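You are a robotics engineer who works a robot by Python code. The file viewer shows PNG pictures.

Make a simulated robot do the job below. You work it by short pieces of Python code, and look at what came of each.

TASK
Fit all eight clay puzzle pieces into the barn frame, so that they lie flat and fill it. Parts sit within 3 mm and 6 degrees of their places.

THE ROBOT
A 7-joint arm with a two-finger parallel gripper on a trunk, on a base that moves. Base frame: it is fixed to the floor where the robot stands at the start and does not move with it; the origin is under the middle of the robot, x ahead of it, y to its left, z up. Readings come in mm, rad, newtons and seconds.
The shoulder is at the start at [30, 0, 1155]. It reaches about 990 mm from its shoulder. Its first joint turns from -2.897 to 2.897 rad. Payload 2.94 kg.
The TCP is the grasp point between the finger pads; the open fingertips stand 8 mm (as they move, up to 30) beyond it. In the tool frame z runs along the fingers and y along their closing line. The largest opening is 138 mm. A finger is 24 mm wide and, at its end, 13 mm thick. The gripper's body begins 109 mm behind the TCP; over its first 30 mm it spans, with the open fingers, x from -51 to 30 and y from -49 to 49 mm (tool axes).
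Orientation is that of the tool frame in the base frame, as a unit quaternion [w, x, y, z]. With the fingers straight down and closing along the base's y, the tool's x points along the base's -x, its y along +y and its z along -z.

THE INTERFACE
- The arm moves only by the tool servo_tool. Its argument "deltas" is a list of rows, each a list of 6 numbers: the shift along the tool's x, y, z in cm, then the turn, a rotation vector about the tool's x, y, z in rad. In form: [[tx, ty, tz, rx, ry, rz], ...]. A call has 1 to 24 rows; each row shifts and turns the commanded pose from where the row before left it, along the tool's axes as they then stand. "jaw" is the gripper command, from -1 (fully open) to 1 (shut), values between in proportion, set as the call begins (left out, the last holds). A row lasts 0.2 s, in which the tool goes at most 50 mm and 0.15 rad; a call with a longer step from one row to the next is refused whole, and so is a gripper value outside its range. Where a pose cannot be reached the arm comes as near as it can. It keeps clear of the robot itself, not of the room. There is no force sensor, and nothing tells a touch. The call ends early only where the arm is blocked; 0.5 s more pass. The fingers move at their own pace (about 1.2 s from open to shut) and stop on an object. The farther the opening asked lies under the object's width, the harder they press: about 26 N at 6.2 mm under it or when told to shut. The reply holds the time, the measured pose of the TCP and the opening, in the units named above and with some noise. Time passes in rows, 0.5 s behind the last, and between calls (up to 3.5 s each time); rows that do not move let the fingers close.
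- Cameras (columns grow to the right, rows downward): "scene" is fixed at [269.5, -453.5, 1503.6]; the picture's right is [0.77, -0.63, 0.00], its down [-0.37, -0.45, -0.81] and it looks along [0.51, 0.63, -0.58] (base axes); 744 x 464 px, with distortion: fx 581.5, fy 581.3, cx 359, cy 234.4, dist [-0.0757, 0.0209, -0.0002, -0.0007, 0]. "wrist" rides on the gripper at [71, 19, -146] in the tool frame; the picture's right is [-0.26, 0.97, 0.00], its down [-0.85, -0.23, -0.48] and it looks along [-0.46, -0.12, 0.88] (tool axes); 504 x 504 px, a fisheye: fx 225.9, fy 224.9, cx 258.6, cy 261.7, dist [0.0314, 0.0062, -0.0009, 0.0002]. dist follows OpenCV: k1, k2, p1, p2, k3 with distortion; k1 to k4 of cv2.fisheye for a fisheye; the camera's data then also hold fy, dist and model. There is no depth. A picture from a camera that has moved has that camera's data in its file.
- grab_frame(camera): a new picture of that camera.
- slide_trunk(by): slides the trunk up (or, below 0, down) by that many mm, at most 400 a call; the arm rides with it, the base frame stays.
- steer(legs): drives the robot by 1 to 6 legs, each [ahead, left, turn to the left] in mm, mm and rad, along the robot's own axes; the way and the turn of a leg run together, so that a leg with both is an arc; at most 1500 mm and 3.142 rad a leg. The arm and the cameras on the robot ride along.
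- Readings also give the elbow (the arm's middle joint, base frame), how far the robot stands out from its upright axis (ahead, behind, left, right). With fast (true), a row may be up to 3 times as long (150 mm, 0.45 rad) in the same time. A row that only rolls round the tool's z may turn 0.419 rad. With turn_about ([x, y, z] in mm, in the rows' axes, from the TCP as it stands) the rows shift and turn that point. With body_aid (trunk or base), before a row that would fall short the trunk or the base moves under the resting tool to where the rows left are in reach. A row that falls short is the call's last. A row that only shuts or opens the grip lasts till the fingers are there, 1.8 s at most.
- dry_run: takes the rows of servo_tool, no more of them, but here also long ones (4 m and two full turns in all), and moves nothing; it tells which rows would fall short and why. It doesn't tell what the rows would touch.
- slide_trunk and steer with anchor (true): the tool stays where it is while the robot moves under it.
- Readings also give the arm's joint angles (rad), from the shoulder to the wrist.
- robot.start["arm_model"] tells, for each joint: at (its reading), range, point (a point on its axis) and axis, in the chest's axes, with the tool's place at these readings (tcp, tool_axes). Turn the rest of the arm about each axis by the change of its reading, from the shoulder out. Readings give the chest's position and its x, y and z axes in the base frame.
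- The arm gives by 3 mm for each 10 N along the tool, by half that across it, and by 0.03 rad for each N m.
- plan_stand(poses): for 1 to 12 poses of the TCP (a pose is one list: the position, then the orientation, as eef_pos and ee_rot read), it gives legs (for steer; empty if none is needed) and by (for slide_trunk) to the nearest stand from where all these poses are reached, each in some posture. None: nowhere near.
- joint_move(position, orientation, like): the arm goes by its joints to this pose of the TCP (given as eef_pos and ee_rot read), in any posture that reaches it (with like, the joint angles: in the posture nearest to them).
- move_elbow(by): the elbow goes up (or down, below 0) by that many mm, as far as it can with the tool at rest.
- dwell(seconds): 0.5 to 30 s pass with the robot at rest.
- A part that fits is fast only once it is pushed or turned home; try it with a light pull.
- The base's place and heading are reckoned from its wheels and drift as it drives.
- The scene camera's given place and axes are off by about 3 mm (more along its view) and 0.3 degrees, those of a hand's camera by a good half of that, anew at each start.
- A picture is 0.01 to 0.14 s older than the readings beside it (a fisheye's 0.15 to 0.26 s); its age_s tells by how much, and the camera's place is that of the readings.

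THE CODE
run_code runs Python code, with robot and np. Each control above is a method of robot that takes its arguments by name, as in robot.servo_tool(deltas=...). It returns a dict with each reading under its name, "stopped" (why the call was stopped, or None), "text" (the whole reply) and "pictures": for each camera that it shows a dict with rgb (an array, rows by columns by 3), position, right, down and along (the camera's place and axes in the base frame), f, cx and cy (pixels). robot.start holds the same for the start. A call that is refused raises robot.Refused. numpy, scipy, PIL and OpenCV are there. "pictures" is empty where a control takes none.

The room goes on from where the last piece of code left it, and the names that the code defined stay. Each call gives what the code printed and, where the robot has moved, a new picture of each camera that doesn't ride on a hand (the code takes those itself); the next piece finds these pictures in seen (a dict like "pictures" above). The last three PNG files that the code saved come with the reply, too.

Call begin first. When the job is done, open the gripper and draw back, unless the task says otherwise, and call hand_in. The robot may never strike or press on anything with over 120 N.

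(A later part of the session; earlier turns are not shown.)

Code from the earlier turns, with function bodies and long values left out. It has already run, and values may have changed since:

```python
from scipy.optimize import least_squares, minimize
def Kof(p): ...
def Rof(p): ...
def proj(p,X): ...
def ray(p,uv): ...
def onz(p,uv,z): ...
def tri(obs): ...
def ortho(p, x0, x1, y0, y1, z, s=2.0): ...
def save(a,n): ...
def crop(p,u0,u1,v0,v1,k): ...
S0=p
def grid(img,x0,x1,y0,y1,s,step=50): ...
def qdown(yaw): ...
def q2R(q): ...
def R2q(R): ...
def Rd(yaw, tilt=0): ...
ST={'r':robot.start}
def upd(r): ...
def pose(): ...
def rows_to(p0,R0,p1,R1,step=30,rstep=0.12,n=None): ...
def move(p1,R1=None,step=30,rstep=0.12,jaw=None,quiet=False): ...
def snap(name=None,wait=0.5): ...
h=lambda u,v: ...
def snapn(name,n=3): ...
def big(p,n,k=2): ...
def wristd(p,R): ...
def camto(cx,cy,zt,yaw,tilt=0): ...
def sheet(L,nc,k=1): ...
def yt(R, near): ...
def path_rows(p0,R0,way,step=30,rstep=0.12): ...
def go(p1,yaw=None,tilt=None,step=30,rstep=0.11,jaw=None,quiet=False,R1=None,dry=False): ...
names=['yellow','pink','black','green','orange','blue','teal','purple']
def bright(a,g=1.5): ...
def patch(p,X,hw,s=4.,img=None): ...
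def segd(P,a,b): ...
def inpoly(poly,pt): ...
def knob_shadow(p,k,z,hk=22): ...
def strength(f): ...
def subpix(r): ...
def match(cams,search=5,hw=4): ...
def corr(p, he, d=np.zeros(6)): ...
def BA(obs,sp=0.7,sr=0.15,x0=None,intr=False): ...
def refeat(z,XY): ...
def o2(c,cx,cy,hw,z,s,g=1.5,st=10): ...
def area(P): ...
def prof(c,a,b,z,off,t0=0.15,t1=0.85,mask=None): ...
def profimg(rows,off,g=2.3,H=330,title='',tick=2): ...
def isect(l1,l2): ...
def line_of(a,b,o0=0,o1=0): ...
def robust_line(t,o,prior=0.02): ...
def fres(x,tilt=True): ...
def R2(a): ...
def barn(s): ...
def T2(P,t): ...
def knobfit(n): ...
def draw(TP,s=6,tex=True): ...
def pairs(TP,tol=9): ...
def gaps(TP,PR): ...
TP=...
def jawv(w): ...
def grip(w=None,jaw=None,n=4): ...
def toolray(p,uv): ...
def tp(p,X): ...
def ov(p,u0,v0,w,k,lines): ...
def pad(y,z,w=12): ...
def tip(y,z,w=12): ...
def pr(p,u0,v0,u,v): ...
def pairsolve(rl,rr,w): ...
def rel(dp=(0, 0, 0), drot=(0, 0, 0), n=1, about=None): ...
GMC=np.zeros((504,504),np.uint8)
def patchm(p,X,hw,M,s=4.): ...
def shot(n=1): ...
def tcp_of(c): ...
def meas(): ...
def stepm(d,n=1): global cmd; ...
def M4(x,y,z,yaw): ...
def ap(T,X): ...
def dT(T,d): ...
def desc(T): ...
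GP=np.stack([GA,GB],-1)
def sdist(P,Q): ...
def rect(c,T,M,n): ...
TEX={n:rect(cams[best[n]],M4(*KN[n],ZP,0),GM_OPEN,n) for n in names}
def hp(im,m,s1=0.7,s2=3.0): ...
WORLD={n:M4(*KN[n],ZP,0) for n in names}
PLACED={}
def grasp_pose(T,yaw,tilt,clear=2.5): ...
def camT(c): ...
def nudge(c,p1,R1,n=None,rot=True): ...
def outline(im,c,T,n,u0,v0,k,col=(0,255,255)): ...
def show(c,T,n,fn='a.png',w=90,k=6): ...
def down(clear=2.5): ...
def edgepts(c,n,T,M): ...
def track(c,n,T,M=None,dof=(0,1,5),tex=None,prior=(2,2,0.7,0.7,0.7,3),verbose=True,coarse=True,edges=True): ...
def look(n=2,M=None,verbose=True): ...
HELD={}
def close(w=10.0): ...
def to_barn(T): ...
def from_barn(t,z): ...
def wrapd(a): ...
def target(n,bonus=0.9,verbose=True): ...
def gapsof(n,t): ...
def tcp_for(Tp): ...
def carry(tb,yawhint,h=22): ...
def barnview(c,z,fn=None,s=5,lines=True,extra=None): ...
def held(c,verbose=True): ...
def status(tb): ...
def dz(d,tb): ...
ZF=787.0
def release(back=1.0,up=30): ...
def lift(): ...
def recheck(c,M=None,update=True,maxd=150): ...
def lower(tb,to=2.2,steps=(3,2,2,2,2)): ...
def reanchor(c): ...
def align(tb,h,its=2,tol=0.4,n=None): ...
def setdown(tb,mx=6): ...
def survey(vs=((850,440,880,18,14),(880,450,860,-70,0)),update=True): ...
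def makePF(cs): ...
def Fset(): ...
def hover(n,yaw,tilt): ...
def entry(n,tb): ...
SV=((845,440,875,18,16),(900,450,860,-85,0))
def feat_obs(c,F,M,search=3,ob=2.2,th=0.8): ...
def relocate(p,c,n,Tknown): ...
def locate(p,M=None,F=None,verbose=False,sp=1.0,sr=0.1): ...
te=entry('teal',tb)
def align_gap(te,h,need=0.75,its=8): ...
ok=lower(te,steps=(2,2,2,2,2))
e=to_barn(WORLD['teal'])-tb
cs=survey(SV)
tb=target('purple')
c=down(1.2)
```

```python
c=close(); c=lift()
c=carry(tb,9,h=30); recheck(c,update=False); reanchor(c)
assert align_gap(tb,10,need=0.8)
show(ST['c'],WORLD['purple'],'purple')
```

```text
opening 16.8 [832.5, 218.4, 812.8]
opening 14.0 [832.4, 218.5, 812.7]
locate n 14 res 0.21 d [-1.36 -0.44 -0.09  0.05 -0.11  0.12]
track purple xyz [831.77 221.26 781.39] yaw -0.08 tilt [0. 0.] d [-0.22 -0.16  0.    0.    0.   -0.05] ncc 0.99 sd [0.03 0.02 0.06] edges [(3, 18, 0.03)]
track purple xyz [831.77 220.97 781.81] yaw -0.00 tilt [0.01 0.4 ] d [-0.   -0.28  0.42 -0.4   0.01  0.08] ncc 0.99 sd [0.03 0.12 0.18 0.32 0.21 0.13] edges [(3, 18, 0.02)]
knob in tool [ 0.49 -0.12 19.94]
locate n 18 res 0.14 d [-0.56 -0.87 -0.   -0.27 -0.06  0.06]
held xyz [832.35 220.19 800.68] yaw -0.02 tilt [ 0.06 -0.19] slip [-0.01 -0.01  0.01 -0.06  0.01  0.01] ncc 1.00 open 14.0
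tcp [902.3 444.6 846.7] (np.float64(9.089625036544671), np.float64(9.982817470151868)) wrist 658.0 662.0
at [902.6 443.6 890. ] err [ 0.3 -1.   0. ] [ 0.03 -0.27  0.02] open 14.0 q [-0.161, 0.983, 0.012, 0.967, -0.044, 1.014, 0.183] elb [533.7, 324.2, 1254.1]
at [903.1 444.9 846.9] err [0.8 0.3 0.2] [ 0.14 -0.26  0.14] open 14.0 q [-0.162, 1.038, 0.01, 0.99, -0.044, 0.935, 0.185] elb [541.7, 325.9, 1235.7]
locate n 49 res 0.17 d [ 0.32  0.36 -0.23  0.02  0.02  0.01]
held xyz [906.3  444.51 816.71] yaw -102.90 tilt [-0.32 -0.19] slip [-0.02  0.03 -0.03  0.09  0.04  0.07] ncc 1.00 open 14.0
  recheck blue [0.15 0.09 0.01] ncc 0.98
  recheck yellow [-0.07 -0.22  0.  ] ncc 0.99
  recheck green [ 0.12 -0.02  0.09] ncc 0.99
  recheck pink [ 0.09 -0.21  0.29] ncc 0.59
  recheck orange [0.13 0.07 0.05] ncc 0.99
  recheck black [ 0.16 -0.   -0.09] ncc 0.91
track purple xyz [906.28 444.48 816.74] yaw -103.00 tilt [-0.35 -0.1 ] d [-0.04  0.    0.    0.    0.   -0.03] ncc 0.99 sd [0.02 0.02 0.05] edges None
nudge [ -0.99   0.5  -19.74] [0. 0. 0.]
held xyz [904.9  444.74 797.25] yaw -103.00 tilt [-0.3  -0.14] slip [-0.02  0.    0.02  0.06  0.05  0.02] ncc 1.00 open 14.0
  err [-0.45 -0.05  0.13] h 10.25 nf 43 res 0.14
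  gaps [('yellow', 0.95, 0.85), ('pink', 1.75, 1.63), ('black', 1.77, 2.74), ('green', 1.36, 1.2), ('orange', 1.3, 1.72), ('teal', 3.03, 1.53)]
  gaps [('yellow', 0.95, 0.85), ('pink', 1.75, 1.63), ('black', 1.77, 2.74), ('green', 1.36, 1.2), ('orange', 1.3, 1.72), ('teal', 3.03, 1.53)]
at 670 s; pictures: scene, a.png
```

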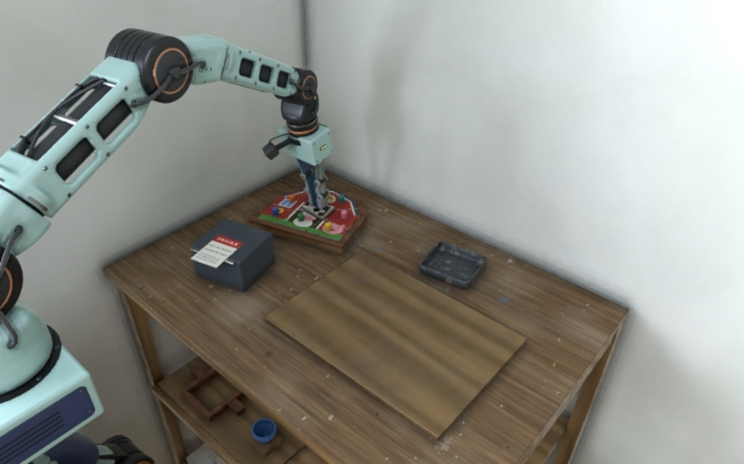

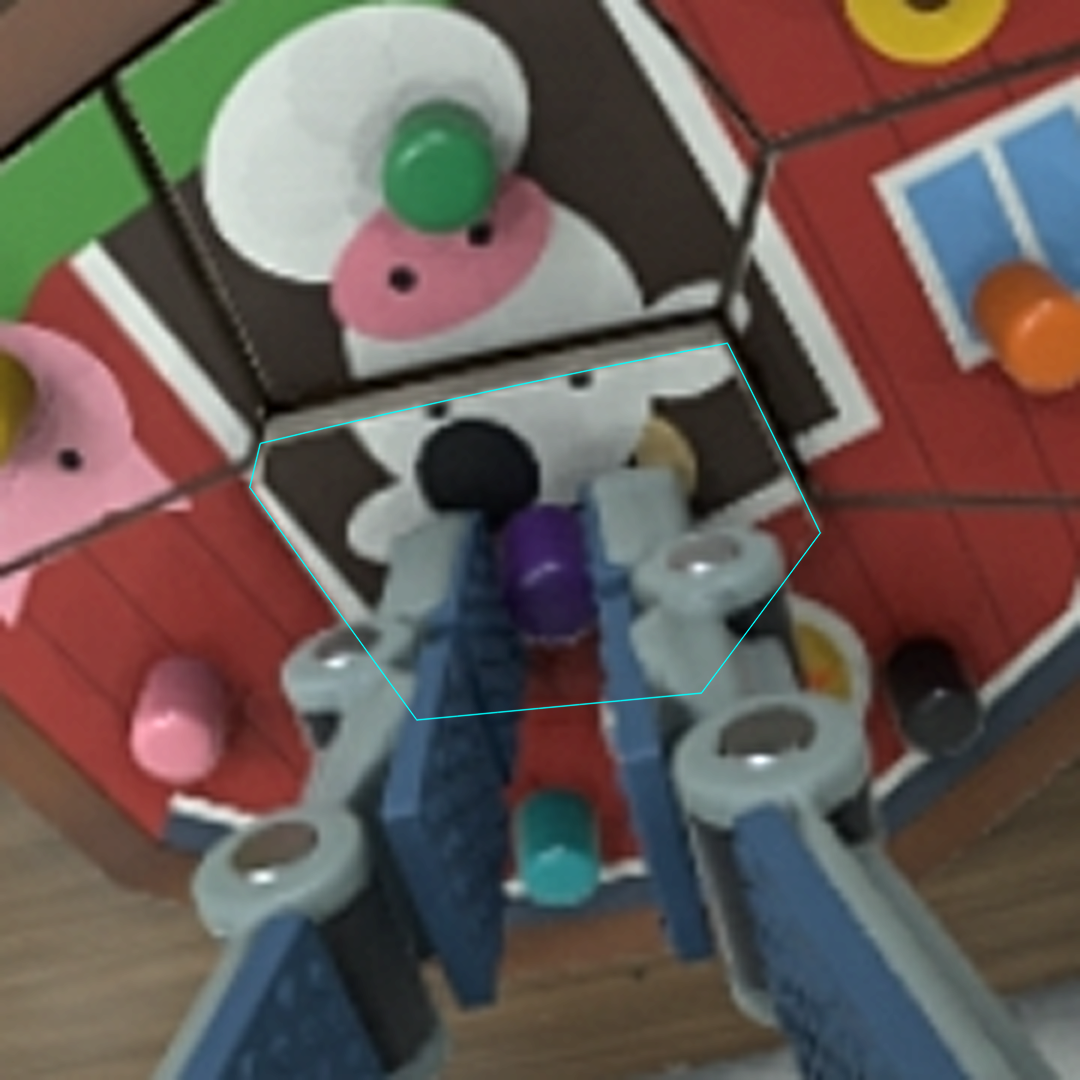

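```python
ok=lower(tb,steps=(2,2,2,2,2)); print(ok); assert ok
e=to_barn(WORLD['purple'])-tb
if np.abs(e[:2]).max()>0.6: c=align(tb,2,its=2,tol=0.55)
c=setdown(tb); show(ST['c'],WORLD['purple'],'purple')
```

```text
held xyz [904.16 445.4  795.09] yaw -103.00 tilt [-0.33 -0.14] slip [-0.02  0.01  0.03  0.06  0.03  0.02] ncc 1.00 open 14.0
  err [-0.85  0.85  0.13] h 8.09 tcp z 824.77 nf 46
  gaps [('yellow', 1.24, 1.14), ('pink', 2.63, 2.51), ('black', 1.65, 2.62), ('green', 0.69, 0.52), ('orange', 0.42, 0.84), ('teal', 3.79, 2.29)]
held xyz [904.13 445.4  793.33] yaw -103.00 tilt [-0.32 -0.13] slip [-0.03  0.01  0.05  0.06  0.01  0.02] ncc 1.00 open 14.0
  err [-0.88  0.87  0.13] h 6.33 tcp z 822.98 nf 45
  gaps [('yellow', 1.23, 1.13), ('pink', 2.64, 2.52), ('black', 1.66, 2.64), ('green', 0.66, 0.49), ('orange', 0.4, 0.82), ('teal', 3.82, 2.32)]
held xyz [904.94 444.77 791.17] yaw -103.03 tilt [-0.37 -0.1 ] slip [-0.02  0.    0.04  0.02 -0.03 -0.  ] ncc 1.00 open 14.0
  err [-0.4  -0.04  0.1 ] h 4.17 tcp z 820.83 nf 43
  gaps [('yellow', 0.99, 0.89), ('pink', 1.76, 1.66), ('black', 1.71, 2.7), ('green', 1.39, 1.25), ('orange', 1.28, 1.72), ('teal', 2.99, 1.51)]
held xyz [904.98 444.78 788.97] yaw -103.01 tilt [-0.35 -0.1 ] slip [-0.03  0.    0.05  0.04 -0.04  0.  ] ncc 1.00 open 14.0
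  err [-0.37 -0.05  0.12] h 1.97 tcp z 818.62 nf 43
  gaps [('yellow', 1.01, 0.91), ('pink', 1.75, 1.65), ('black', 1.69, 2.68), ('green', 1.43, 1.28), ('orange', 1.29, 1.72), ('teal', 2.96, 1.47)]
True
held xyz [904.99 444.8  787.79] yaw -103.04 tilt [-0.34 -0.06] slip [-0.02 -0.    0.03  0.   -0.03 -0.03] ncc 1.00 open 14.0
  err [-0.35 -0.03  0.09] h 0.79 tcp z 817.46 nf 40
  gaps [('yellow', 1.04, 0.94), ('pink', 1.77, 1.68), ('black', 1.65, 2.65), ('green', 1.43, 1.31), ('orange', 1.27, 1.71), ('teal', 2.93, 1.46)]
  lag -0.18
held xyz [904.62 445.06 787.55] yaw -103.02 tilt [-0.33 -0.12] slip [-0.03  0.    0.05  0.06 -0.02  0.  ] ncc 1.00 open 14.0
  err [-0.58  0.35  0.12] h 0.55 tcp z 817.20 nf 42
  gaps [('yellow', 1.12, 1.02), ('pink', 2.14, 2.04), ('black', 1.66, 2.65), ('green', 1.1, 0.95), ('orange', 0.9, 1.33), ('teal', 3.32, 1.83)]
  lag 0.58
held xyz [904.63 445.05 787.39] yaw -103.03 tilt [-0.12 -0.01] slip [-0.07 -0.01  0.05 -0.06  0.24 -0.02] ncc 1.00 open 14.0
  err [-0.57  0.34  0.1 ] h 0.39 tcp z 817.04 nf 42
  gaps [('yellow', 1.12, 1.02), ('pink', 2.13, 2.04), ('black', 1.65, 2.65), ('green', 1.1, 0.97), ('orange', 0.9, 1.34), ('teal', 3.3, 1.82)]
  lag 1.42
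at 681 s; pictures: scene, a.png
```

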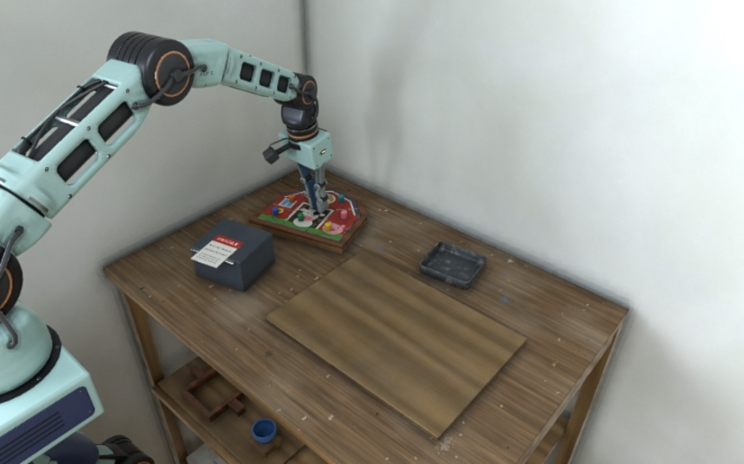

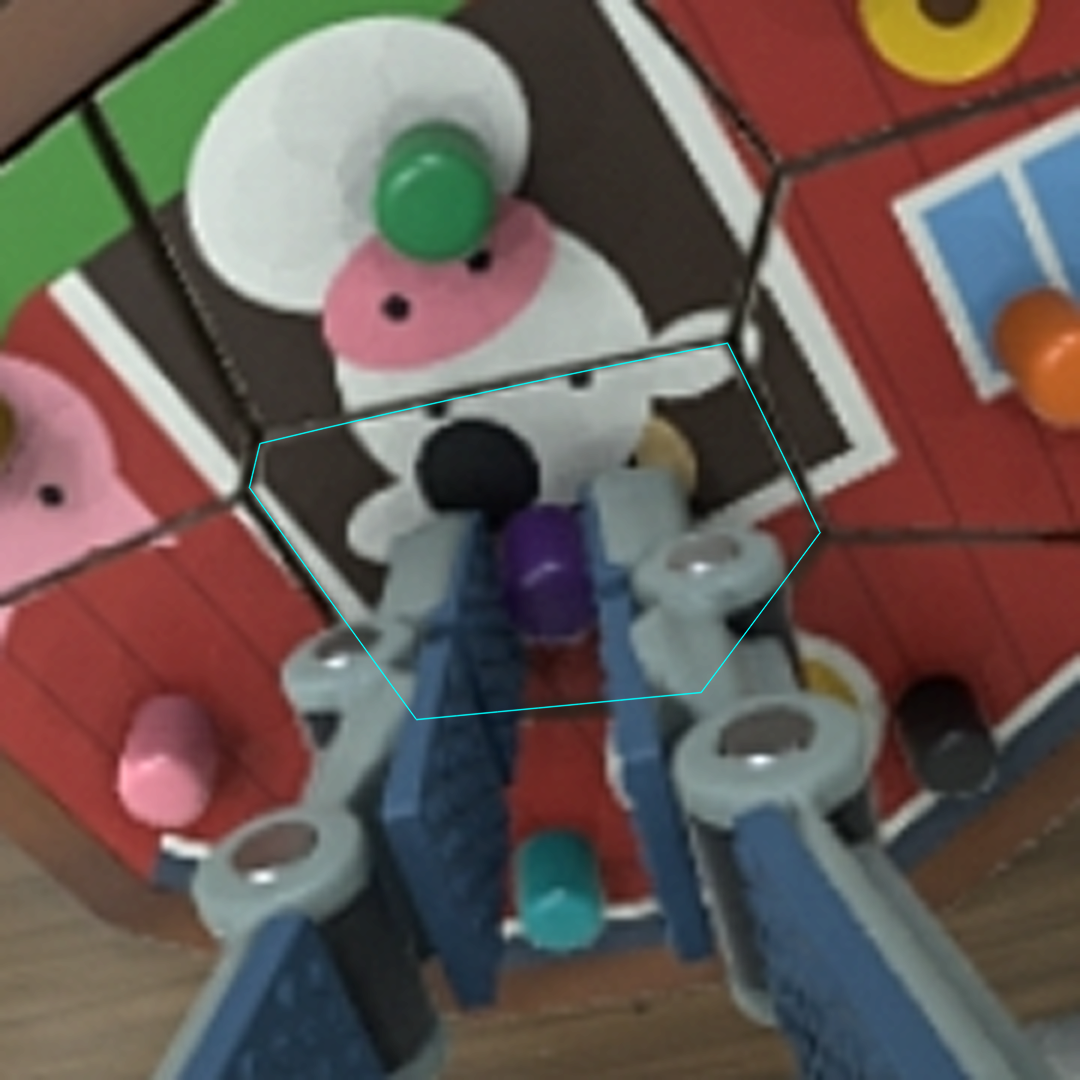

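```python
c=release(up=50)
SV2=SV+((800,330,870,30,12),(800,500,880,-10,8))
for v in SV2: print(wristd(*camto(*v)).round(),camto(*v)[0].round())
cs=survey(SV2)
# height and tilt of each face from the agreement between views
for n in names:
    ob=[]
    for c in cs:
        T0=from_barn(PLACED[n],ZF+.2); im,m=rect(c,T0,GMC,n)
        if m.sum()<0.55*TEX[n][1].sum(): continue
        T=track(c,n,T0,dof=range(6),verbose=False,coarse=False,prior=(2,2,2,2,2,3))
        if ST['ncc']<0.9: continue
        Q=GP[m][::300]; ob.append((c,Q,proj(c,ap(T,Q))))
    s=least_squares(lambda d:np.concatenate([(proj(c,ap(dT(T0,d),Q))-U).ravel() for c,Q,U in ob]),np.zeros(6)); T=dT(T0,s.x)
    e=to_barn(T)-TP[n]; e[2]=wrapd(e[2]); print(n,len(ob),'off nominal',e.round(2),'z %.2f'%T[2,3],'tilt',np.degrees(T[:2,2]).round(2),'rms px %.2f'%np.std(s.fun))
barnview(cs[0],ZF,'a.png',lines=False); big({'rgb':bright(cs[2]['rgb'][:380])},'b.png',3)
```

```text
opening 17.2 [901.8, 444.8, 816.5]
opening 26.0 [901.8, 444.8, 816.5]
locate n 51 res 0.16 d [ 0.33  0.16 -0.77  0.07 -0.    0.02]
track purple xyz [904.31 444.89 787.  ] yaw -103.27 tilt [0. 0.] d [-0.32 -0.16  0.    0.    0.   -0.24] ncc 0.99 sd [0.02 0.02 0.05] edges [(5, 10, 0.23)]
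track purple xyz [903.87 444.97 787.89] yaw -103.11 tilt [ 0.7 -0.3] d [-0.44  0.08  0.89  0.3   0.7   0.16] ncc 0.99 sd [0.09 0.02 0.18 0.17 0.21 0.08] edges [(5, 10, 0.21)]
placed purple vs nominal [-1.17  0.44 -0.11]
  gaps [('yellow', 0.82, 0.75), ('pink', 2.01, 2.1), ('black', 1.89, 3.02), ('green', 0.63, 0.75), ('orange', 0.88, 1.45), ('teal', 3.54, 2.24)]
684.0 [954. 455. 875.]
674.0 [887. 378. 860.]
626.0 [896. 363. 870.]
666.0 [886. 466. 880.]
locate n 17 res 0.13 d [ 0.54  0.5  -1.09 -0.06 -0.05  0.07]
   blue chg [0.19 0.07 0.02] vs nom [-0.26  0.54  0.17] ncc 0.98 z 787.32 tilt [ 0.3 -0. ]
   yellow chg [ 0.04 -0.12  0.04] vs nom [-0.37 -0.45  0.24] ncc 0.99 z 787.08 tilt [-0.3  0.4]
   green chg [0.2  0.09 0.15] vs nom [-0.62  0.3   0.01] ncc 0.99 z 787.10 tilt [-0.6 -0.1]
   pink chg [ 0.03 -0.02 -0.08] vs nom [-0.02 -0.52  0.21] ncc 0.98 z 786.82 tilt [-0.6  0.4]
   orange chg [ 0.13  0.05 -0.03] vs nom [-0.01  0.55  0.26] ncc 0.99 z 787.00 tilt [ 0.4 -0.4]
   black chg [ 0.04  0.03 -0.05] vs nom [0.51 0.78 0.37] ncc 0.99 z 787.46 tilt [ 0.3 -0.1]
   teal chg [0.06 0.02 0.05] vs nom [ 0.64 -0.26  0.16] ncc 0.98 z 785.99 tilt [-0.9  0.6]
   purple chg [0.01 0.07 0.05] vs nom [-1.15  0.51 -0.06] ncc 0.99 z 787.68 tilt [0.6 0.1]
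locate n 27 res 0.16 d [-1.08  0.57 -0.36  0.13  0.01  0.08]
   blue chg [-0.14 -0.16 -0.03] vs nom [-0.58  0.32  0.13] ncc 0.97 z 787.62 tilt [0.2 0.1]
   green chg [-0.12 -0.09  0.12] vs nom [-0.95  0.12 -0.02] ncc 0.99 z 787.22 tilt [-0.3  0.3]
   pink chg [-0.02 -0.08 -0.05] vs nom [-0.08 -0.58  0.25] ncc 0.98 z 786.86 tilt [-1.7 -0.9]
   orange chg [-0.09 -0.12  0.03] vs nom [-0.22  0.37  0.32] ncc 1.00 z 787.35 tilt [-0.2 -0.1]
   black chg [ 0.02 -0.12  0.02] vs nom [0.49 0.62 0.44] ncc 0.99 z 787.85 tilt [0.1 0.4]
   teal chg [ 0.01 -0.1  -0.02] vs nom [ 0.58 -0.38  0.09] ncc 0.99 z 787.29 tilt [-0.5 -0.1]
   purple chg [-0.15 -0.05  0.04] vs nom [-1.31  0.39 -0.07] ncc 0.99 z 787.82 tilt [ 0.5 -0.2]
locate n 20 res 0.10 d [ 0.06  0.17 -0.32 -0.04 -0.01  0.02]
   blue chg [ 0.07 -0.03  0.06] vs nom [-0.38  0.44  0.22] ncc 0.93 z 787.75 tilt [-0.1  0.2]
   yellow chg [-0.11 -0.25  0.04] vs nom [-0.52 -0.59  0.24] ncc 0.99 z 787.87 tilt [0.1 0.1]
   green chg [ 0.07 -0.09  0.08] vs nom [-0.75  0.12 -0.06] ncc 0.99 z 787.33 tilt [ 0.3 -0. ]
   orange chg [-0.01 -0.02  0.05] vs nom [-0.14  0.47  0.35] ncc 0.97 z 787.80 tilt [ 0.2 -0. ]
   black chg [ 0.03 -0.1  -0.12] vs nom [0.5  0.64 0.3 ] ncc 0.94 z 788.35 tilt [ 0.1 -0.1]
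   purple chg [-0.06 -0.06  0.07] vs nom [-1.22  0.38 -0.04] ncc 0.97 z 787.15 tilt [ 0.4 -0. ]
locate n 24 res 0.15 d [ 0.63 -0.96 -0.73 -0.04  0.03  0.06]
   blue chg [ 0.1  -0.14 -0.  ] vs nom [-0.34  0.34  0.16] ncc 0.97 z 787.90 tilt [1.1 0.3]
   yellow chg [-0.27 -0.28 -0.03] vs nom [-0.67 -0.62  0.16] ncc 0.98 z 788.23 tilt [0.2 0.1]
   green chg [ 0.07 -0.16  0.2 ] vs nom [-0.76  0.05  0.06] ncc 0.99 z 786.84 tilt [-0.2  0.6]
   orange chg [ 0.08 -0.12  0.02] vs nom [-0.06  0.37  0.31] ncc 0.99 z 787.62 tilt [ 0.3 -0.2]
yellow 3 off nominal [-0.49 -0.57  0.2 ] z 787.19 tilt [-0.14  0.27] rms px 0.10
pink 2 off nominal [-0.2  -0.45  0.46] z 787.40 tilt [-0.53 -0.15] rms px 0.06
black 3 off nominal [0.47 0.72 0.46] z 787.17 tilt [-0.12 -0.18] rms px 0.07
green 4 off nominal [-0.77  0.18 -0.02] z 787.35 tilt [-0.06  0.04] rms px 0.11
orange 4 off nominal [-0.16  0.4   0.3 ] z 787.38 tilt [ 0.18 -0.14] rms px 0.07
blue 4 off nominal [-0.39  0.36  0.2 ] z 787.48 tilt [0.02 0.2 ] rms px 0.10
teal 2 off nominal [ 0.62 -0.33 -0.05] z 787.12 tilt [-0.34  0.41] rms px 0.07
purple 3 off nominal [-1.25  0.47 -0.06] z 787.28 tilt [0.25 0.08] rms px 0.08
at 704 s; pictures: scene, a.png, b.png
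```

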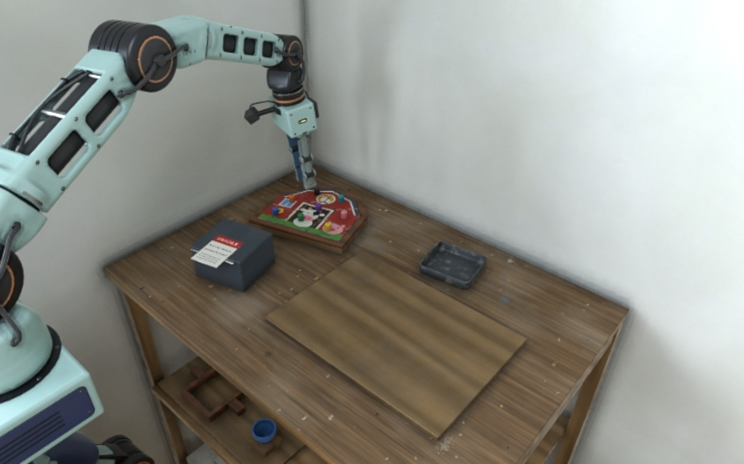

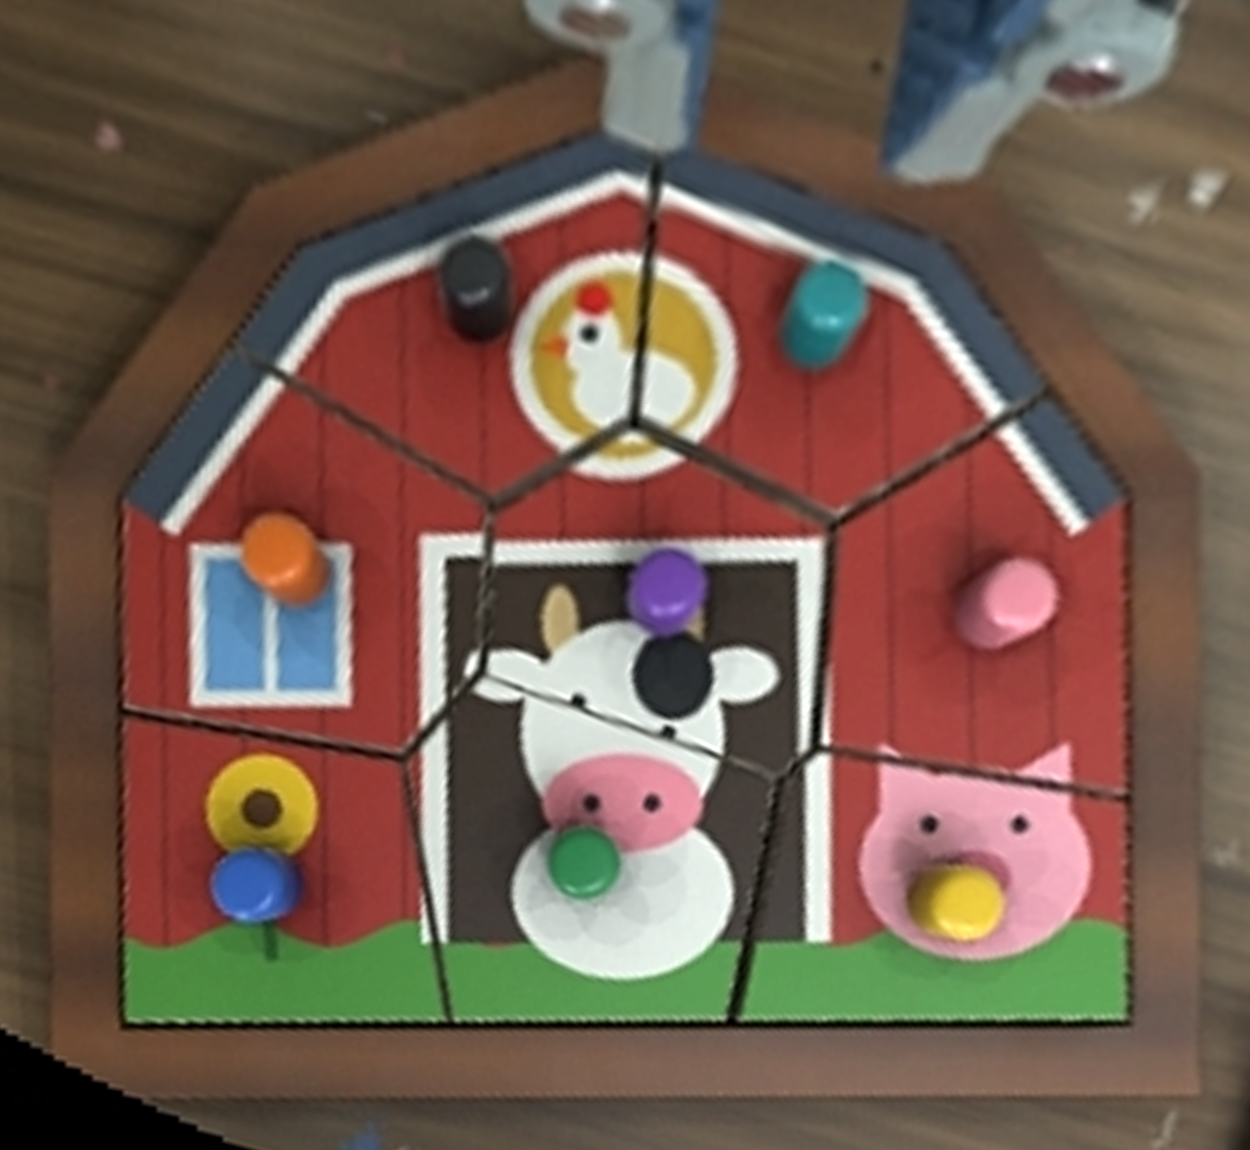

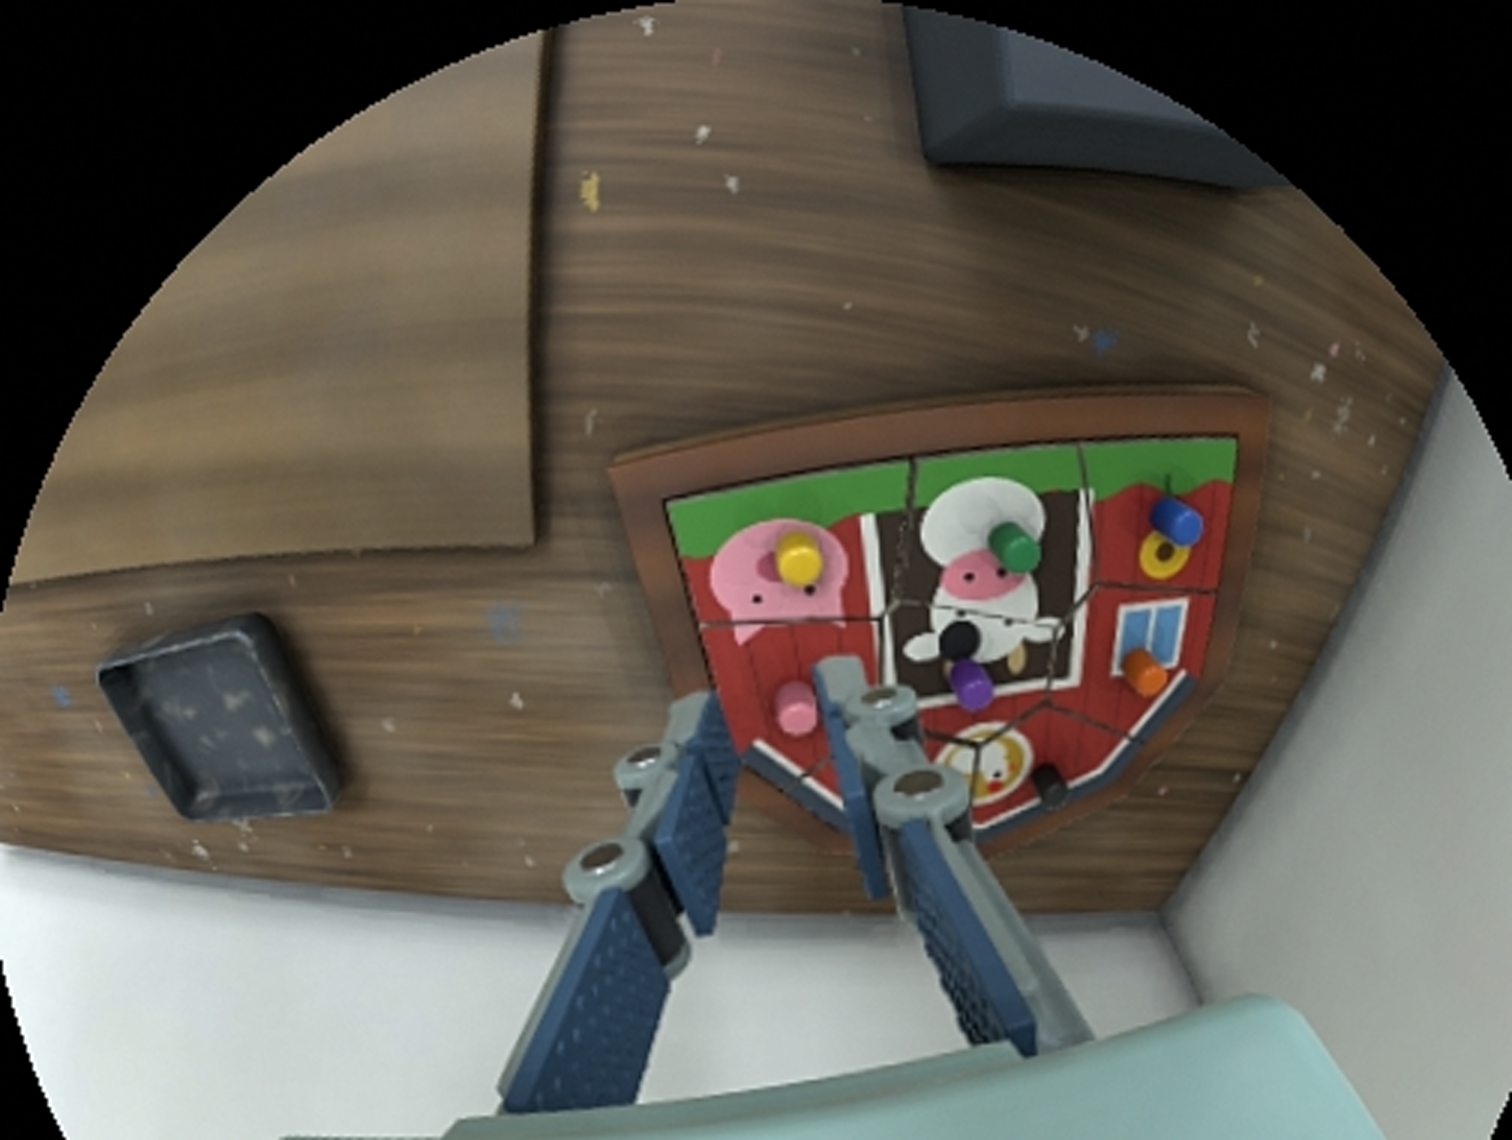

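```python
go([830,380,950],0,0); go([620,150,1000],0,0); grip(jaw=-1,n=7); upd(robot.dwell(seconds=2))
S2=robot.grab_frame(camera='scene')['pictures']['scene']
save(np.vstack([crop(S0,170,560,160,400,3),crop(S2,170,560,160,400,3)]),'a.png'); print(ST['r']['text'])
```

```text
at [829.2 380.3 949.8] err [-0.8  0.3 -0.2] [ 0.   -0.23 -0.34] open 26.0 q [-0.061, 0.777, 0.063, 1.164, -0.047, 1.197, 0.284] elb [504.2, 287.3, 1317.1]
at [ 618.7  149.3 1001.2] err [-1.3 -0.7  1.2] [ 0.23 -0.11  0.23] open 26.0 q [0.319, 0.136, -0.04, 2.011, 0.012, 0.993, -0.213] elb [315.1, 211.5, 1436.6]
opening 137.4 [618.8, 149.3, 1001.1]
time_s: 713.8
eef_pos: [618.8, 149.3, 1001.1]
ee_rot: [0.001, -0.002, 1.0, 0.001]
opening: 137.4
joint angles: [0.318, 0.138, -0.04, 2.009, 0.01, 0.993, -0.211]
elbow: [313.6, 211.3, 1433.2]
trunk travel left (down, up): [-305.0, 149.0]
robot x, y, heading: [203.6, 222.4, 0.153]
stands out: [454.0, 283.0, 283.0, 283.0]
chest position: [203.2, 221.3, 1084.4]
chest axes: [[0.9878, 0.1559, 0.0], [-0.1559, 0.9878, 0.0], [0.0, 0.0, 1.0]]
at 714 s; pictures: scene, a.png
```

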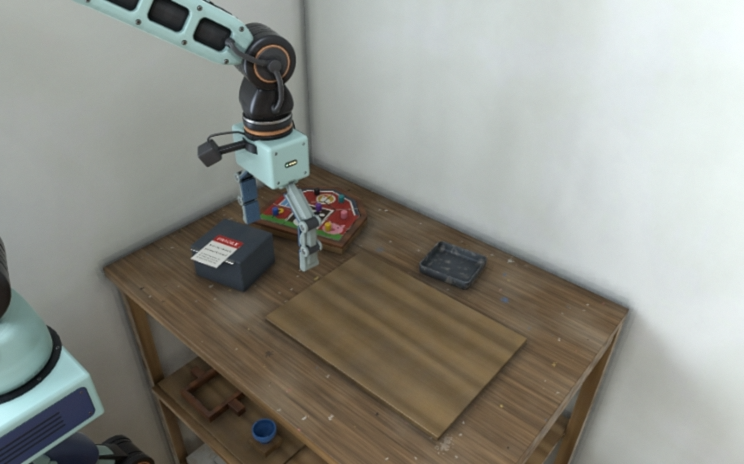

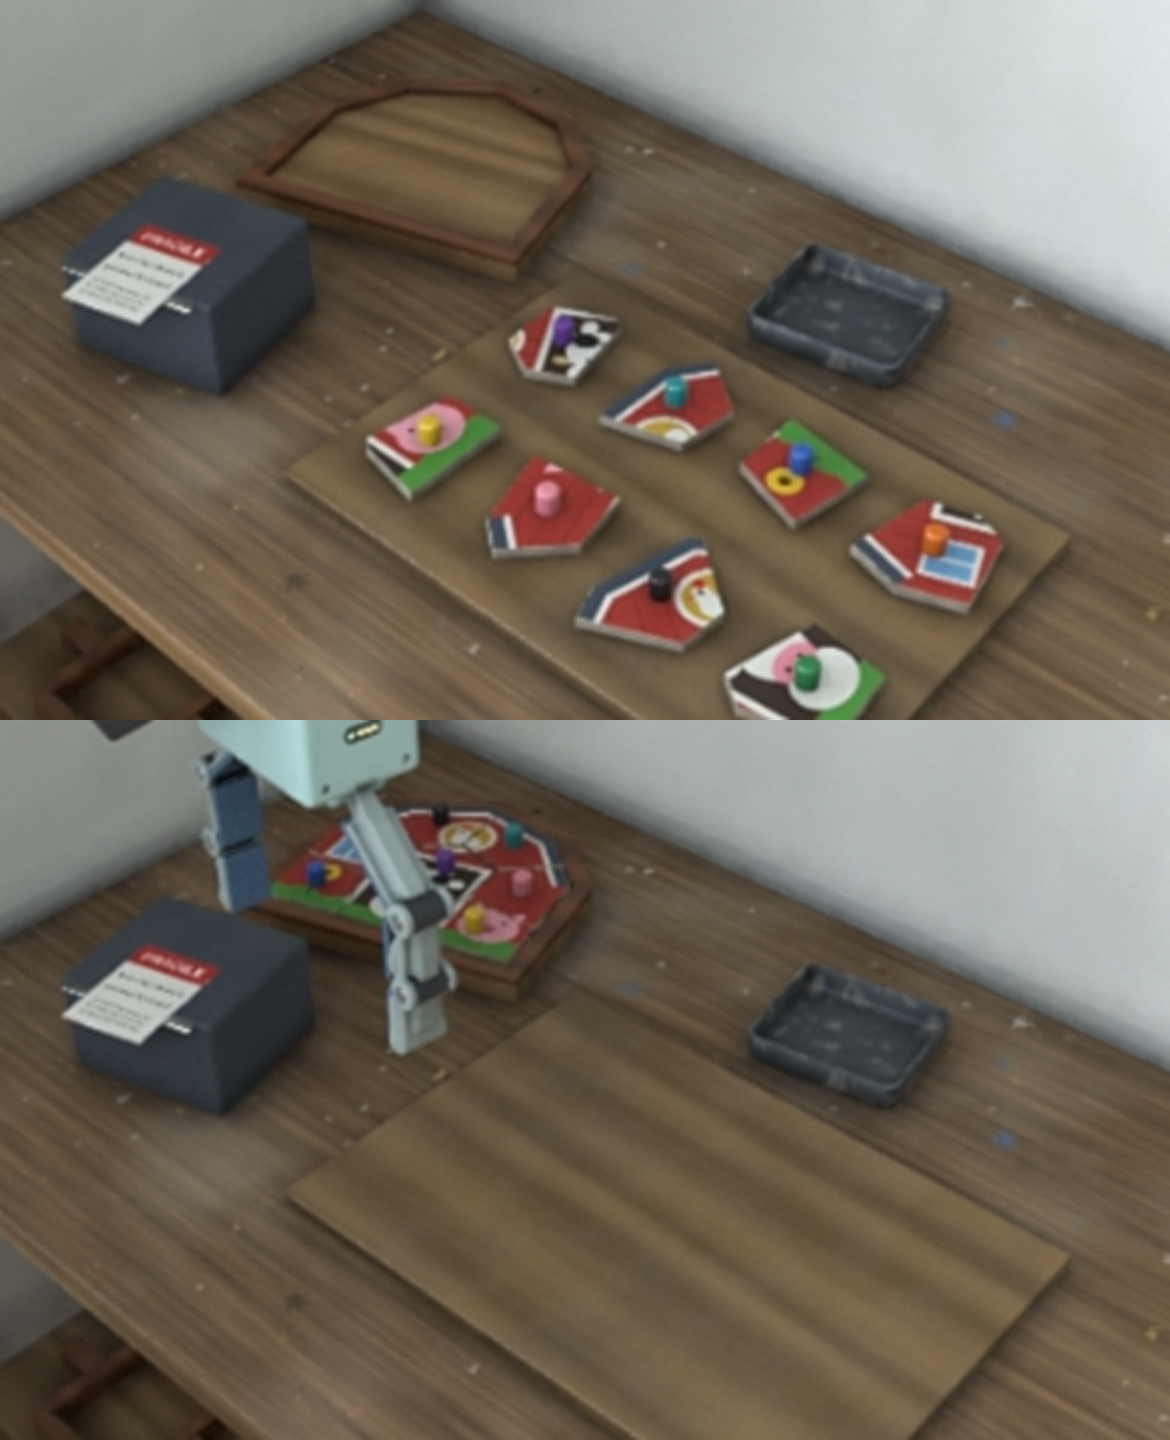

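Request:
hand_in()

```text
Handed in.
```

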